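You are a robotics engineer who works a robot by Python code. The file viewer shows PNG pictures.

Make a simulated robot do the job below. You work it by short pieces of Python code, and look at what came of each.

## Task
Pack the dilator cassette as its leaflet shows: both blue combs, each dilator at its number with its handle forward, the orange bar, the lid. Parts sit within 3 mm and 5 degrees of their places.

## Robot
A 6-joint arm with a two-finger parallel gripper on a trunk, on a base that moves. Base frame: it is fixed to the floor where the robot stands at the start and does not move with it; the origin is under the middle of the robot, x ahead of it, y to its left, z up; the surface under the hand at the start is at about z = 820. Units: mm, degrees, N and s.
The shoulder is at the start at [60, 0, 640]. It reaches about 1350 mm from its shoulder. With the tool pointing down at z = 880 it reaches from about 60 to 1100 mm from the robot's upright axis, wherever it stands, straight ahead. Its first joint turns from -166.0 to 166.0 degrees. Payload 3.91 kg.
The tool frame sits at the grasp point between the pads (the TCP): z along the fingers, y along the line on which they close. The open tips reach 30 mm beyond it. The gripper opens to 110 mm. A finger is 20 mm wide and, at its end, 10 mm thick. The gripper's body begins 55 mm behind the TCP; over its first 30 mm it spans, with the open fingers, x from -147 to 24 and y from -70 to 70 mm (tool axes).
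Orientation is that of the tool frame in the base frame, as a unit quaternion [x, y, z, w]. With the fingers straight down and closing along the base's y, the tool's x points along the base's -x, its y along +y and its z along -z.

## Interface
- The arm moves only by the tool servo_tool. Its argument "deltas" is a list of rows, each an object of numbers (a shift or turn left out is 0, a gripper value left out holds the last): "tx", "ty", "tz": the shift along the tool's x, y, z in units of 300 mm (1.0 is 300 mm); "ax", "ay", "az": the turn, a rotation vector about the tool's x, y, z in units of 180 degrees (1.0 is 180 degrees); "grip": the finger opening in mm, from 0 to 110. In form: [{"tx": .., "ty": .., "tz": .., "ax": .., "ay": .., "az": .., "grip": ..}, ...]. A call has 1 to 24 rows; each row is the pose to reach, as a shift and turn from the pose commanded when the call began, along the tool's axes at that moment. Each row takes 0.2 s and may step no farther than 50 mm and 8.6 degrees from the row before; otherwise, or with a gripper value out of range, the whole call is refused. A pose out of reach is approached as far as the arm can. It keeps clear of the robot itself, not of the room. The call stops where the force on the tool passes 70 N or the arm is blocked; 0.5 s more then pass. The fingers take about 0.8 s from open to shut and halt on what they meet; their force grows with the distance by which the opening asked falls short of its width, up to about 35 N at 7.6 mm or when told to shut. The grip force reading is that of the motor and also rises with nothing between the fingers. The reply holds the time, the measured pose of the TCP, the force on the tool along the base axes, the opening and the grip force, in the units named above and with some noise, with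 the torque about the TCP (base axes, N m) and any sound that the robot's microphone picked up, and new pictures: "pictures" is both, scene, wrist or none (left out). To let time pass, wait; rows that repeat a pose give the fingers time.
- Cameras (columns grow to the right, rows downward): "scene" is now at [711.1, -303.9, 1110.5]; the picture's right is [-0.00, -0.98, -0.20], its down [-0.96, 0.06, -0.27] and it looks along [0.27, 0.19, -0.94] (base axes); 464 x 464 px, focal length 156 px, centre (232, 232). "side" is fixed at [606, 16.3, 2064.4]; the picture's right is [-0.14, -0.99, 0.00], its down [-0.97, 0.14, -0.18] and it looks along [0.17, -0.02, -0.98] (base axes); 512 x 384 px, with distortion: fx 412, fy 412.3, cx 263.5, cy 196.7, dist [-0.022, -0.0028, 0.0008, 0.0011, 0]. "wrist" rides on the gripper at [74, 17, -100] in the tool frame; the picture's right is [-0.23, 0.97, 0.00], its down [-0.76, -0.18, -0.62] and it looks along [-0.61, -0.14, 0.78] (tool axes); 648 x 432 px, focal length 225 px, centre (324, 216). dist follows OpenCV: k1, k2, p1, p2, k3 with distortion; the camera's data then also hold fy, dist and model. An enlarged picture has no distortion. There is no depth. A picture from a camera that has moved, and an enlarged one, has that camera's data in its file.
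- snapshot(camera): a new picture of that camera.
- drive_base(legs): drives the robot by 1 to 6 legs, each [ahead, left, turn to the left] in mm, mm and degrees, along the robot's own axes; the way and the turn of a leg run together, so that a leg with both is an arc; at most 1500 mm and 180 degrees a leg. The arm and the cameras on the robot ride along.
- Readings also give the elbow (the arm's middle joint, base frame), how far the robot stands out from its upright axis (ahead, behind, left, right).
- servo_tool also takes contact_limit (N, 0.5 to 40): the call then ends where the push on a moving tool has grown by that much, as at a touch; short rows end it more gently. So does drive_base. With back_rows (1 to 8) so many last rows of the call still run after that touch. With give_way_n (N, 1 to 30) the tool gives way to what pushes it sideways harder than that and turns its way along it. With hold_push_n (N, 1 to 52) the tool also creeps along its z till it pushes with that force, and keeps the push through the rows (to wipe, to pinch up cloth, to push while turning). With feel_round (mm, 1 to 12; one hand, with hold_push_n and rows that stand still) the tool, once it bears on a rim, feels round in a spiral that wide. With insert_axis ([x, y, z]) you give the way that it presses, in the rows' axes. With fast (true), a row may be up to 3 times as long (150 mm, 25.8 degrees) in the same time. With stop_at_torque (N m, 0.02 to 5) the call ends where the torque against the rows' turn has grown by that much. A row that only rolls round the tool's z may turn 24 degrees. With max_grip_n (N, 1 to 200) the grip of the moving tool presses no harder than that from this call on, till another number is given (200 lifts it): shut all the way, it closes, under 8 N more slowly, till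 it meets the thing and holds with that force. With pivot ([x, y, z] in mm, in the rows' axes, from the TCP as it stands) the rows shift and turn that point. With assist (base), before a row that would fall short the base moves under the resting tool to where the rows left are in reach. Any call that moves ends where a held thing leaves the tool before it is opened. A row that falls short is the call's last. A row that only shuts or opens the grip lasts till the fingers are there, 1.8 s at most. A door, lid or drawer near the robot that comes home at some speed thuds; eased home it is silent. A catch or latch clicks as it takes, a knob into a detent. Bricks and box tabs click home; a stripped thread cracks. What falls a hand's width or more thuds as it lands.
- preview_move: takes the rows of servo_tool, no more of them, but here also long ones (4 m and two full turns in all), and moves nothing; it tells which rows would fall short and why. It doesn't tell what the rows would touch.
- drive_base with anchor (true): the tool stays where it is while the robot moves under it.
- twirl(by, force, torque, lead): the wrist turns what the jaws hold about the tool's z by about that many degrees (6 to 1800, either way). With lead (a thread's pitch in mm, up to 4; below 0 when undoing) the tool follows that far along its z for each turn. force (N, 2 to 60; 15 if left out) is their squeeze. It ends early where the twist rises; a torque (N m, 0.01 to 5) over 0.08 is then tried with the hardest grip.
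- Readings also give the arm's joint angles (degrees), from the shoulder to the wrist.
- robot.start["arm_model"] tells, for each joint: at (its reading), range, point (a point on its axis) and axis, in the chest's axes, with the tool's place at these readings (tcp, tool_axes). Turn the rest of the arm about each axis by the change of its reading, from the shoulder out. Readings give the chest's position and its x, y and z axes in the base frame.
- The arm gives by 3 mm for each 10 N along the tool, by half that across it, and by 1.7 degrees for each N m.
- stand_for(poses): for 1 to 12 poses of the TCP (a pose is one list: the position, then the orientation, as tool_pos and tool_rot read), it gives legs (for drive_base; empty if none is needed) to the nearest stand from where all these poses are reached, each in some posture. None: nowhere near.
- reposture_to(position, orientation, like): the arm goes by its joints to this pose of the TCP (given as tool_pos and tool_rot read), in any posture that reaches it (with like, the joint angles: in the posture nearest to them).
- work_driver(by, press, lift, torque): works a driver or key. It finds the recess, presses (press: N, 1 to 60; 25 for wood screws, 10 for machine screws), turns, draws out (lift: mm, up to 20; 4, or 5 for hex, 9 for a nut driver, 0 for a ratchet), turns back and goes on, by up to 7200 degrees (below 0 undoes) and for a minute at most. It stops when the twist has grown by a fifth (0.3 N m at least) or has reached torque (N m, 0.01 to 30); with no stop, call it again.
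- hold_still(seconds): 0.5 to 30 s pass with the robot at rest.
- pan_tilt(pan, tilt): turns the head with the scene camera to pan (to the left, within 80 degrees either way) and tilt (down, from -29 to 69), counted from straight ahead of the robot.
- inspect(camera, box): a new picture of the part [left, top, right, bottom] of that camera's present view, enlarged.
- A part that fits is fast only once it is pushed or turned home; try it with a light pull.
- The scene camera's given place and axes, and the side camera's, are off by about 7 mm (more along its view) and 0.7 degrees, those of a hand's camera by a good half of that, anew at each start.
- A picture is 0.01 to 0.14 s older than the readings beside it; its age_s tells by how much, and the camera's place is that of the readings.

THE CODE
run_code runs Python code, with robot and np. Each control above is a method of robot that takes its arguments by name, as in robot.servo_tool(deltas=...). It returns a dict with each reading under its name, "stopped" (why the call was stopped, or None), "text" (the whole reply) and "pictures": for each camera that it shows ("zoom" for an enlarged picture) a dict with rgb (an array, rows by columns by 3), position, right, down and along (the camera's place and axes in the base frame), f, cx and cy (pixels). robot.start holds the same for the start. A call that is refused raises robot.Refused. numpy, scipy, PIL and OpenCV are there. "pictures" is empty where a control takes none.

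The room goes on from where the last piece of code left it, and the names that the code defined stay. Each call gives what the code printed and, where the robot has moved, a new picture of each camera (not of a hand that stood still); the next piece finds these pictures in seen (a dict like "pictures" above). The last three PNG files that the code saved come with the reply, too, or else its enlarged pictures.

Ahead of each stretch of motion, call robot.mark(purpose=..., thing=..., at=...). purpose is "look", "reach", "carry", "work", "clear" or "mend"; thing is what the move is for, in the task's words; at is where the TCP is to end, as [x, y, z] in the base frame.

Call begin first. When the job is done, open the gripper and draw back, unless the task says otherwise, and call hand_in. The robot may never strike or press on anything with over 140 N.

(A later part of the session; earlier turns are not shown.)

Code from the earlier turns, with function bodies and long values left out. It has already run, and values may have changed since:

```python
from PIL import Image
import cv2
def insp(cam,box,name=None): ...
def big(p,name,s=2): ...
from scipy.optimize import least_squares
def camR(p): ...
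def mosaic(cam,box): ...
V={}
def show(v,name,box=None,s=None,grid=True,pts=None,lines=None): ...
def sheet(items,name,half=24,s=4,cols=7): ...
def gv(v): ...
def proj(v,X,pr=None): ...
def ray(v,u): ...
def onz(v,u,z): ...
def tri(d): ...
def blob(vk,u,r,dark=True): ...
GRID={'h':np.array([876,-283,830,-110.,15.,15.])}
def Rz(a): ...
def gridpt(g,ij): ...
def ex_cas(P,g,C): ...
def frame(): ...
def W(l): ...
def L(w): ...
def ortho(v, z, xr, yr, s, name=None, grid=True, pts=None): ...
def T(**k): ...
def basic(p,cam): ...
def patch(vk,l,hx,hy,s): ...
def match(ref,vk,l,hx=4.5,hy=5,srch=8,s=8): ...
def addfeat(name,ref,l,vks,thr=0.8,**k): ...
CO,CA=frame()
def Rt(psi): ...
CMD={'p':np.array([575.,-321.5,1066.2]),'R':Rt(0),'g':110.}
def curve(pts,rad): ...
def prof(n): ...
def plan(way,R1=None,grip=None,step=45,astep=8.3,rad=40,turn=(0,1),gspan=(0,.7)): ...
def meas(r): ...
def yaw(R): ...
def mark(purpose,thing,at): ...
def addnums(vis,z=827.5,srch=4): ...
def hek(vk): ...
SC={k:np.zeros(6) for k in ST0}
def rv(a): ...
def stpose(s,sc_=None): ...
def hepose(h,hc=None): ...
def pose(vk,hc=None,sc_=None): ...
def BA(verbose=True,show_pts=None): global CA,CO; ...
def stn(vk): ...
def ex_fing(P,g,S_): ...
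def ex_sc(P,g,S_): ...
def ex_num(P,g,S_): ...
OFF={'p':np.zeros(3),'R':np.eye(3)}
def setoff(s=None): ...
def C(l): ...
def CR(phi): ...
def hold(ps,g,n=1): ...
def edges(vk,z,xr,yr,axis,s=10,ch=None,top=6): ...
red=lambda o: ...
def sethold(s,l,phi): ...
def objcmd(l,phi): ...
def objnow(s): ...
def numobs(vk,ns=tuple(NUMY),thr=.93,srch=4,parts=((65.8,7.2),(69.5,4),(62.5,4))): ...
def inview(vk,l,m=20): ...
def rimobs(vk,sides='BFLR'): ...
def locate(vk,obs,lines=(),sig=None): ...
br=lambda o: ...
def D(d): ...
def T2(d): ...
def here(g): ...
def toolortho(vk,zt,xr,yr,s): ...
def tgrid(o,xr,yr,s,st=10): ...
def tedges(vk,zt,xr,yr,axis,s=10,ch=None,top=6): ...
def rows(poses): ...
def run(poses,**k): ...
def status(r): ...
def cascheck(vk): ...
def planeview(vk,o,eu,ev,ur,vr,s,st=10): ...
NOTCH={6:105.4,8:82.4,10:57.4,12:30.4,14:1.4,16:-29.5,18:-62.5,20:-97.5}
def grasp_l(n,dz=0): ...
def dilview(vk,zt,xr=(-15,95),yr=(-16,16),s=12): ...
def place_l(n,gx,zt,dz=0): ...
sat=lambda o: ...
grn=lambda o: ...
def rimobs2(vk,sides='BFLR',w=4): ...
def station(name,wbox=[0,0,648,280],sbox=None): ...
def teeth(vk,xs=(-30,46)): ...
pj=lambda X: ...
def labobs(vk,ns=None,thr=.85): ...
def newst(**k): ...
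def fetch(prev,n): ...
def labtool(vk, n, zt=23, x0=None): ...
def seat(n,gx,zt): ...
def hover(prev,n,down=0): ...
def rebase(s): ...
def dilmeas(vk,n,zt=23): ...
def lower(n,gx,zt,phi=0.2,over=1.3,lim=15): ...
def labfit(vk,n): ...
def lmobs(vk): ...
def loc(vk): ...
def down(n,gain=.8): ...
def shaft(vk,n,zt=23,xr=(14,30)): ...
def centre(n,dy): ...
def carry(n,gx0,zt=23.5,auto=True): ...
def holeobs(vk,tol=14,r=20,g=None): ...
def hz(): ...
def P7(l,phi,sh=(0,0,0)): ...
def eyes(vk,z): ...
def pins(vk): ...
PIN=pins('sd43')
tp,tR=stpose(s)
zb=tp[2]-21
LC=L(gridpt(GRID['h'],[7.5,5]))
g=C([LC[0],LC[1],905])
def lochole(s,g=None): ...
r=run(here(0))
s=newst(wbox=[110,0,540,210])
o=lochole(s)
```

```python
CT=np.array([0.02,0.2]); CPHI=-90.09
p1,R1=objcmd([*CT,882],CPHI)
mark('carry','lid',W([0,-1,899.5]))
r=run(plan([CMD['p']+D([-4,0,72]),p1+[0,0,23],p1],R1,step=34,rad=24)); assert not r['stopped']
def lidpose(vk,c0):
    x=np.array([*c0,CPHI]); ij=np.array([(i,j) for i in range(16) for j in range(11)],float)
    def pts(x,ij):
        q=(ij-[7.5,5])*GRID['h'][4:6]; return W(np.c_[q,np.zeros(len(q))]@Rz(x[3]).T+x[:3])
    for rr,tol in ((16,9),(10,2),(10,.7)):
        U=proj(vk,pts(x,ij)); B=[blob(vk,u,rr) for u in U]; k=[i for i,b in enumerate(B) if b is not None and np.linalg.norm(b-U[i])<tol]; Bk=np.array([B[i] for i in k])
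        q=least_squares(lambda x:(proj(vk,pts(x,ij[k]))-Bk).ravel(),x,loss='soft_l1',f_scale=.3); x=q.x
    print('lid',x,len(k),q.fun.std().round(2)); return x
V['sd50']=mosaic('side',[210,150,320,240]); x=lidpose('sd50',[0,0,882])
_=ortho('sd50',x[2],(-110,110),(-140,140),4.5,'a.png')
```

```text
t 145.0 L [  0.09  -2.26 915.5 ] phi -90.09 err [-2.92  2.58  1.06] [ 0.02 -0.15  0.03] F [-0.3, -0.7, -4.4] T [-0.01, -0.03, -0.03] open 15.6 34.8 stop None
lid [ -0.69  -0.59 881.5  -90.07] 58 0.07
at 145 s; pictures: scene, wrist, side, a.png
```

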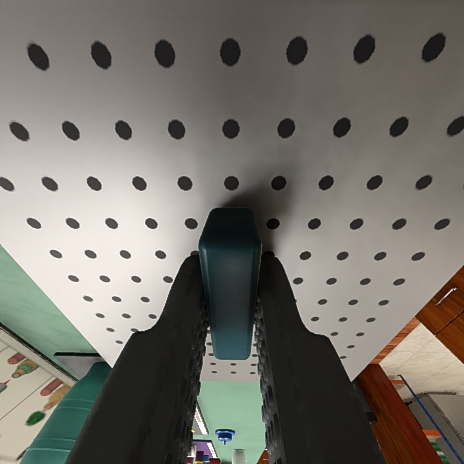

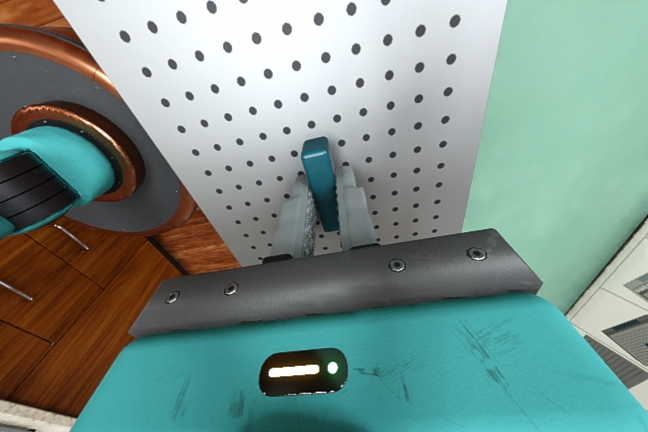

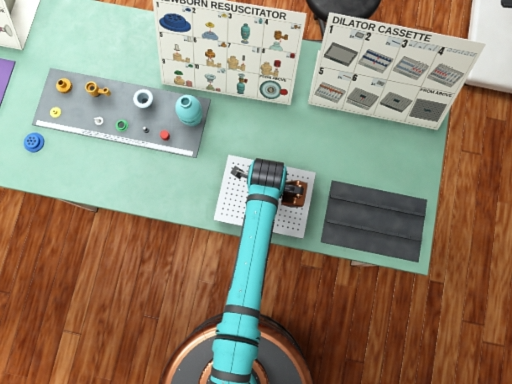

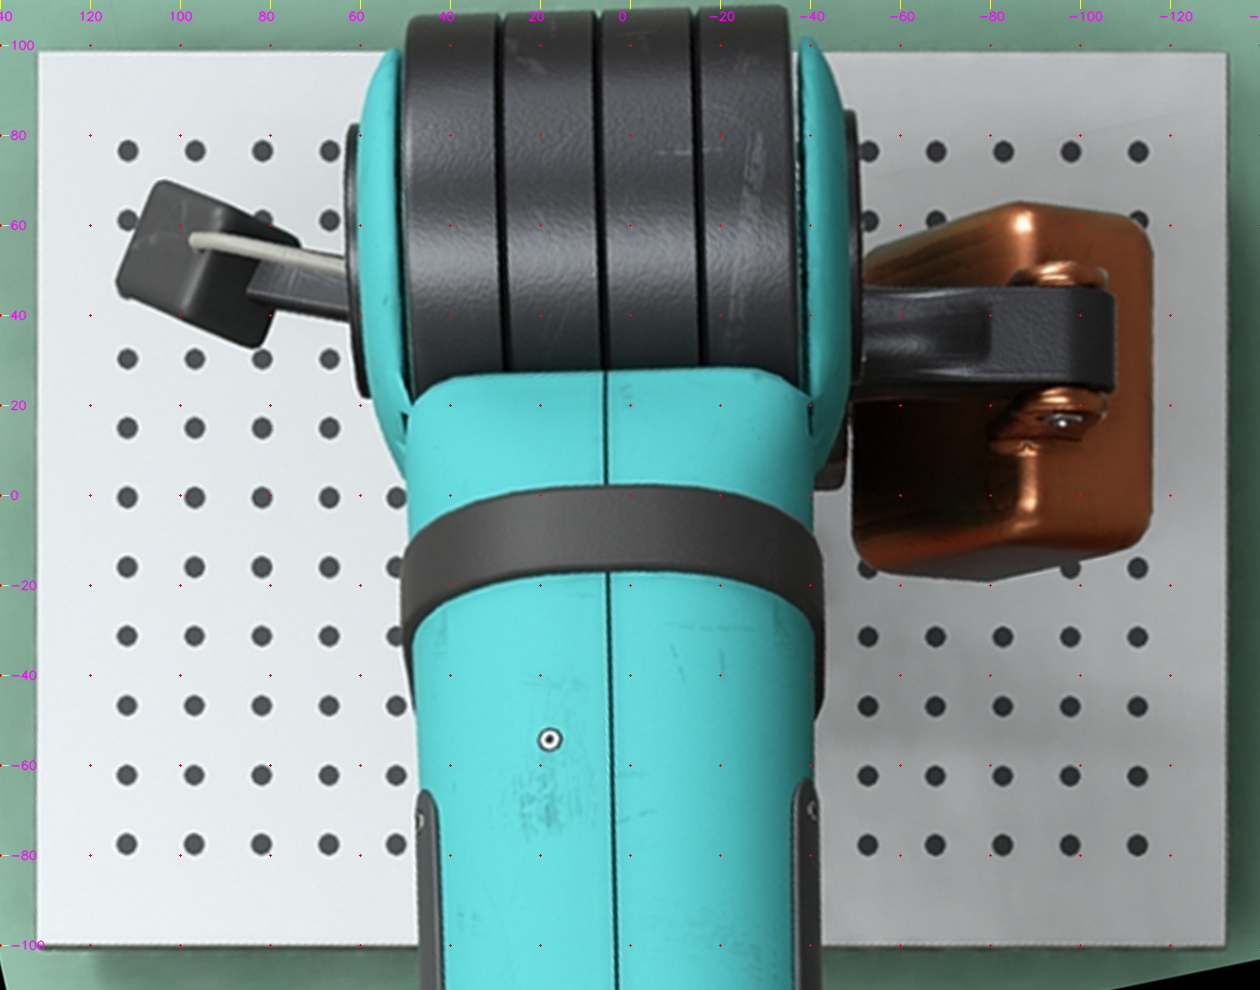

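```python
r=run(plan([CMD['p']+D([.6,.5,-3])],step=4))
V['sd51']=mosaic('side',[210,150,320,240]); x=lidpose('sd51',[0,0,878.5])
e=CT-x[:2]; print(e)
if np.abs(e).max()<.75:
    p0=CMD['p'].copy(); r=run(plan([p0+D([*(e*.5),-2]),p0+D([*(e*.5),866.4-x[2]-2])],step=3.5,rad=1),contact_limit=10)
    V['sd52']=mosaic('side',[210,150,320,240]); x=lidpose('sd52',[0,0,r['tool_pos'][2]-33.5])
Image.new('RGB',(8,8)).save('a.png')
```

```text
t 145.7 L [  0.53  -0.19 911.7 ] phi -90.09 err [-2.56  4.11  0.26] [ 0.02 -0.15  0.03] F [-0.2, -0.3, -5.0] T [-0.01, 0.0, 0.01] open 15.6 35.4 stop None
lid [  0.36   0.05 877.84 -90.06] 57 0.07
[-0.34  0.15]
t 147.1 L [  1.9   -0.77 899.3 ] phi -90.09 err [-1.32  2.98  1.29] [ 0.02 -0.15  0.03] F [-3.6, -0.6, -2.0] T [0.29, -0.1, 0.17] open 15.6 34.6 stop None
lid [  1.05   0.22 867.05 -90.09] 56 0.09
at 147 s; pictures: scene, wrist, side, a.png
```

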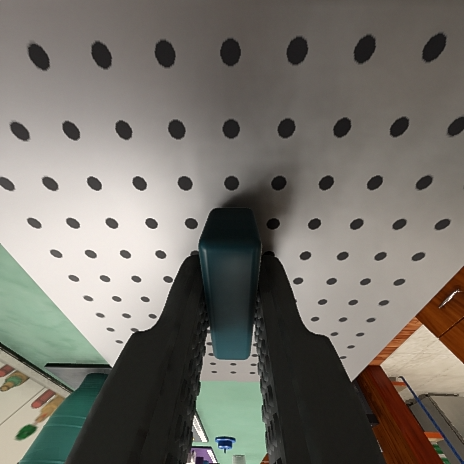

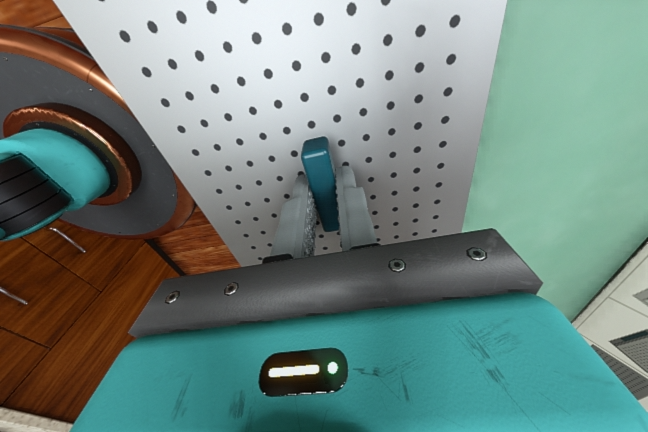

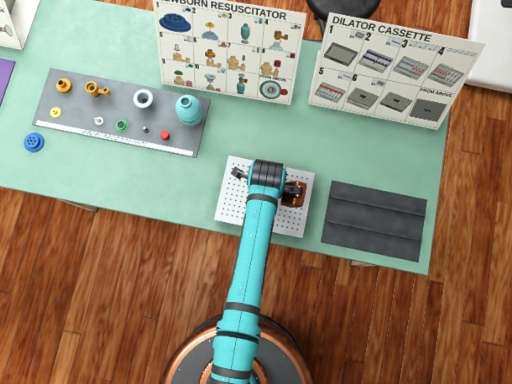

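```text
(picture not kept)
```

```python
mark('work','lid',W([0,-1,899]))
p0=CMD['p'].copy(); R=CMD['R']
r=run([(p0+D([-.9,0,0]),R,None),(p0+D([-1,0,-3]),R,None),(p0+D([-1,0,-6]),R,None),(p0+D([-1,0,-9]),R,None)],contact_limit=35)
V['sd53']=mosaic('side',[210,150,320,240]); x=lidpose('sd53',[0,0,866.5])
_=ortho('sd53',x[2],(-125,110),(-150,150),4.5,'a.png')
```

```text
t 148.2 L [  1.83  -0.26 899.1 ] phi -90.09 err [-0.28  3.14 10.09] [-0.01 -0.31  0.03] F [-0.7, -3.8, 20.3] T [0.01, 0.12, -0.01] open 15.6 35.0 stop None
lid [  1.03   0.66 866.87 -90.09] 56 0.07
at 148 s; pictures: scene, wrist, side, a.png
```

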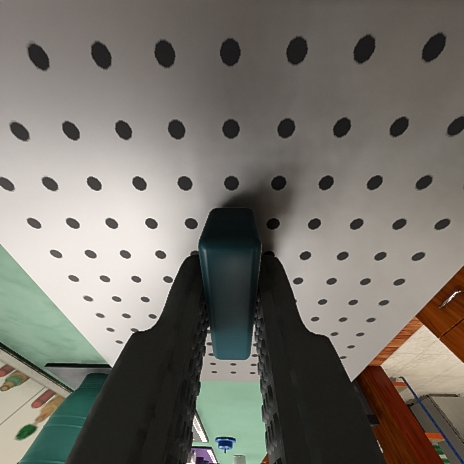

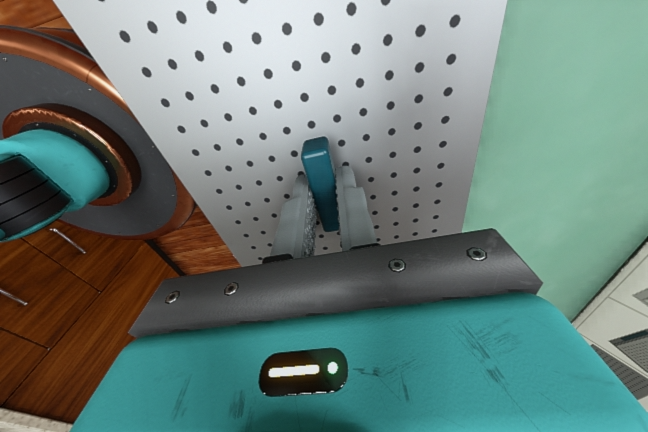

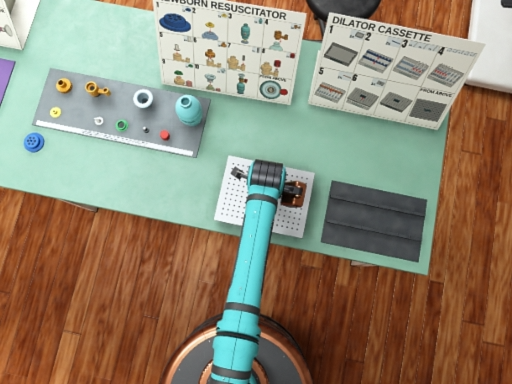

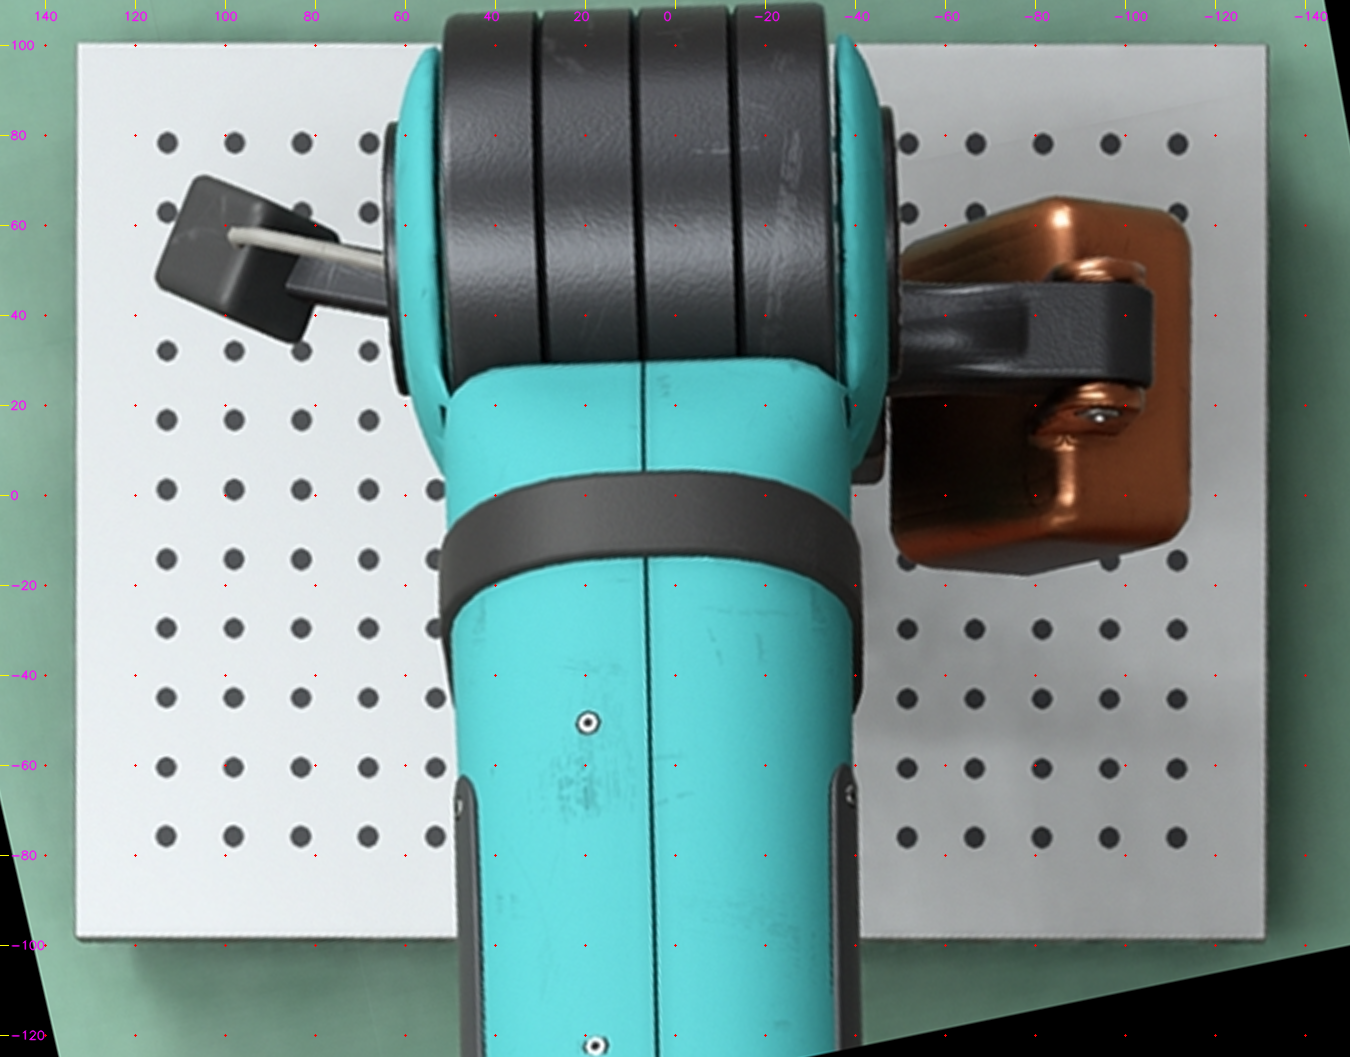

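```python
mark('clear','lid',W([-170,0,1000]))
r=run(here(45))
p0=CMD['p'].copy()
r=run(plan([p0+[0,0,60],p0+D([-170,0,100])],grip=110,gspan=(.35,1),step=40,rad=25))
V['sd54']=mosaic('side',[10,90,460,275]); x=lidpose('sd54',[0,0,866.5])
_=show(V['sd54'],'a.png',grid=False)
s=newst(wbox=[200,0,648,260]); _=show(V['wr'+s],'b.png',grid=False)
a=cv2.GaussianBlur(V['sd0']['rgb'],(0,0),2); b=cv2.GaussianBlur(V['sd54']['rgb'],(0,0),2)
Image.fromarray((a//2+b//2)).resize((1400,575)).save('c.png')
```

```text
t 149.8 L [  1.73  -0.3  900.8 ] phi -90.09 err [-0.38  3.14 11.79] [ 0.02 -0.15  0.03] F [-0.6, 0.0, -0.9] T [0.02, 0.0, -0.02] open 44.8 0.0 stop None
    ['mean force: [-0.27, 0.08, -0.77]']
t 152.6 L [-170.91   -1.2   988.6 ] phi -90.09 err [-3.17  3.18 -0.41] [-0.01 -0.31  0.03] F [-1.0, -0.1, -0.1] T [0.0, 0.0, -0.01] open 109.7 0.0 stop None
lid [  0.23   0.22 866.8  -90.06] 165 0.08
at 153 s; pictures: scene, wrist, side, a.png, b.png, c.png
```

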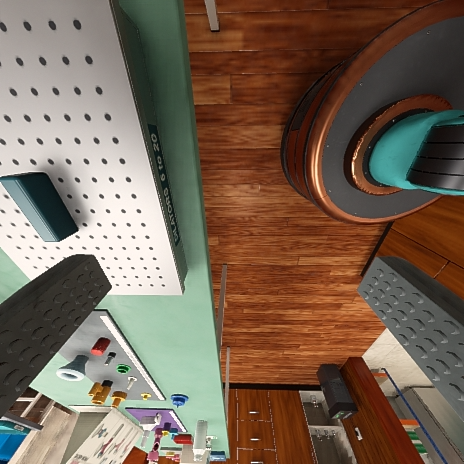

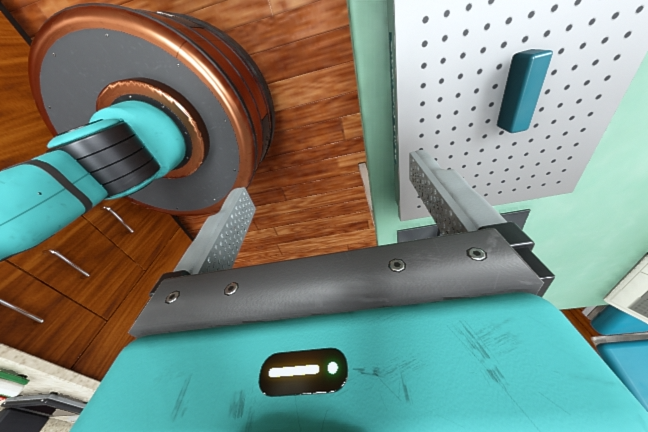

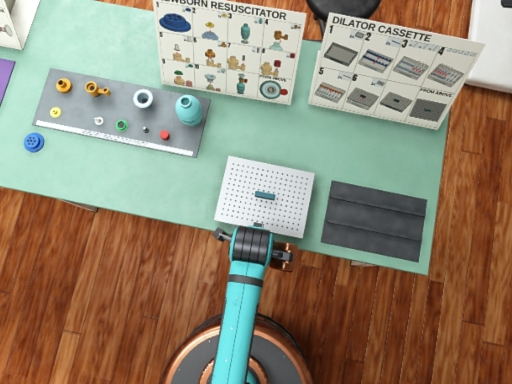

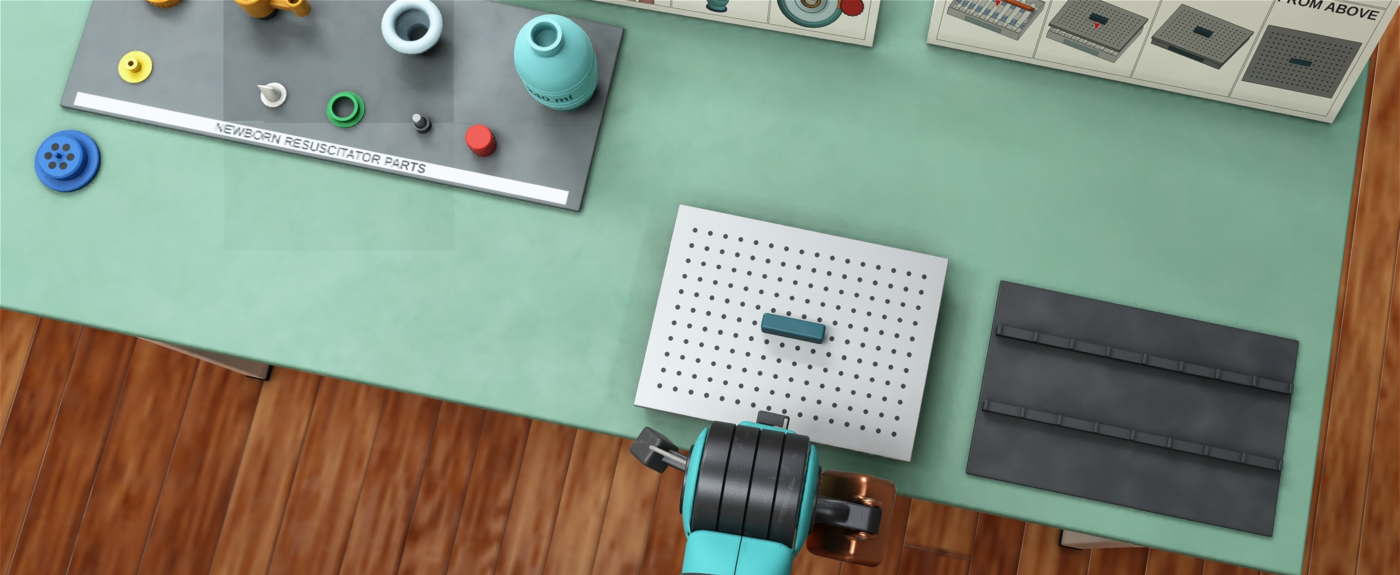

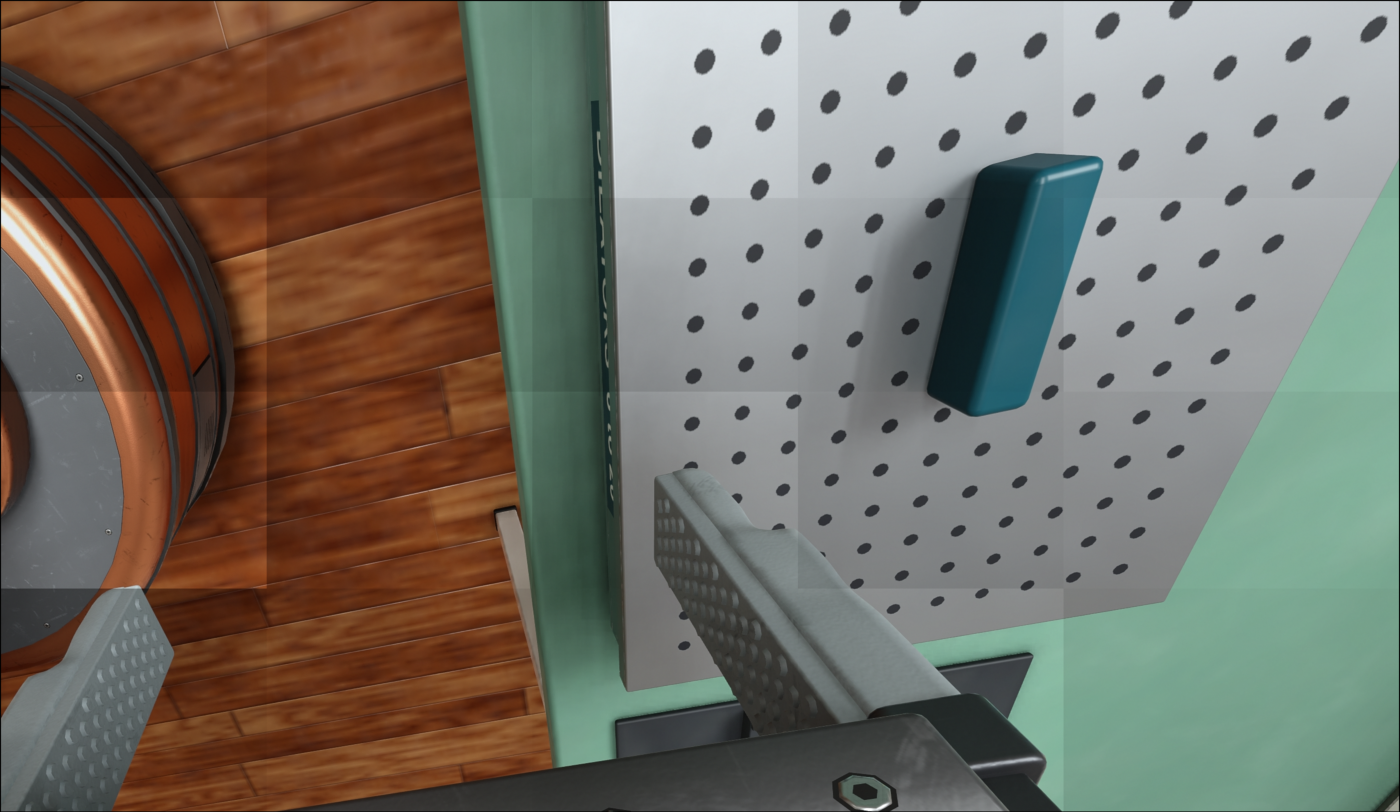

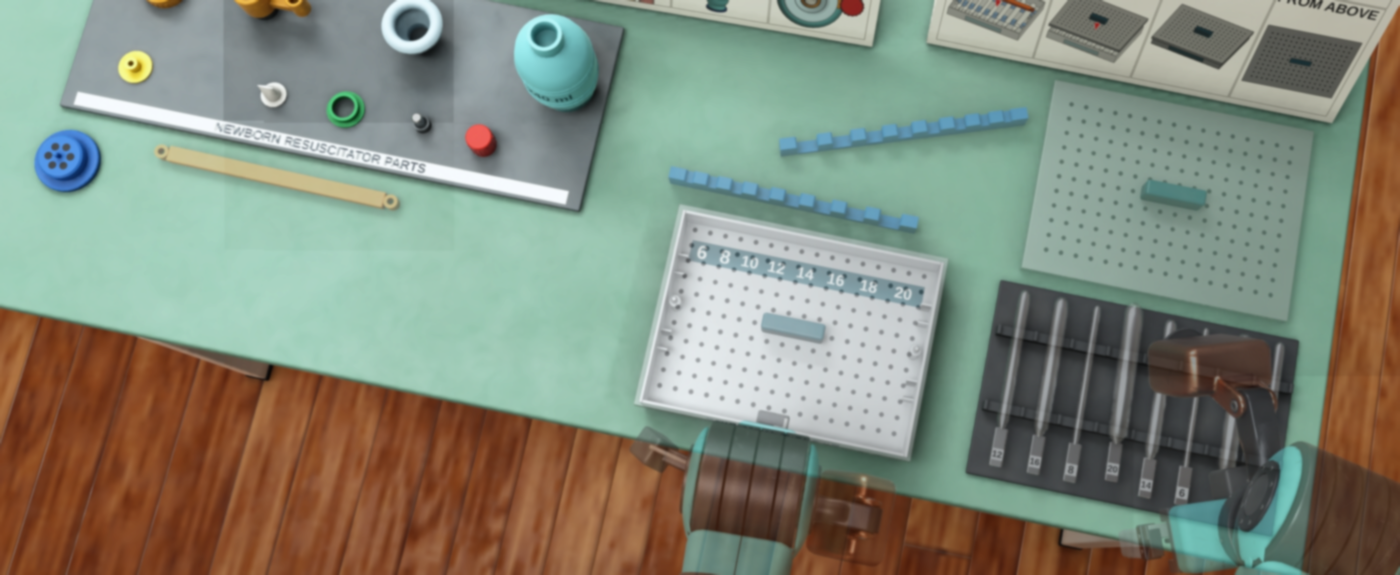

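Request:
hand_in()

```text
Handed in.
```

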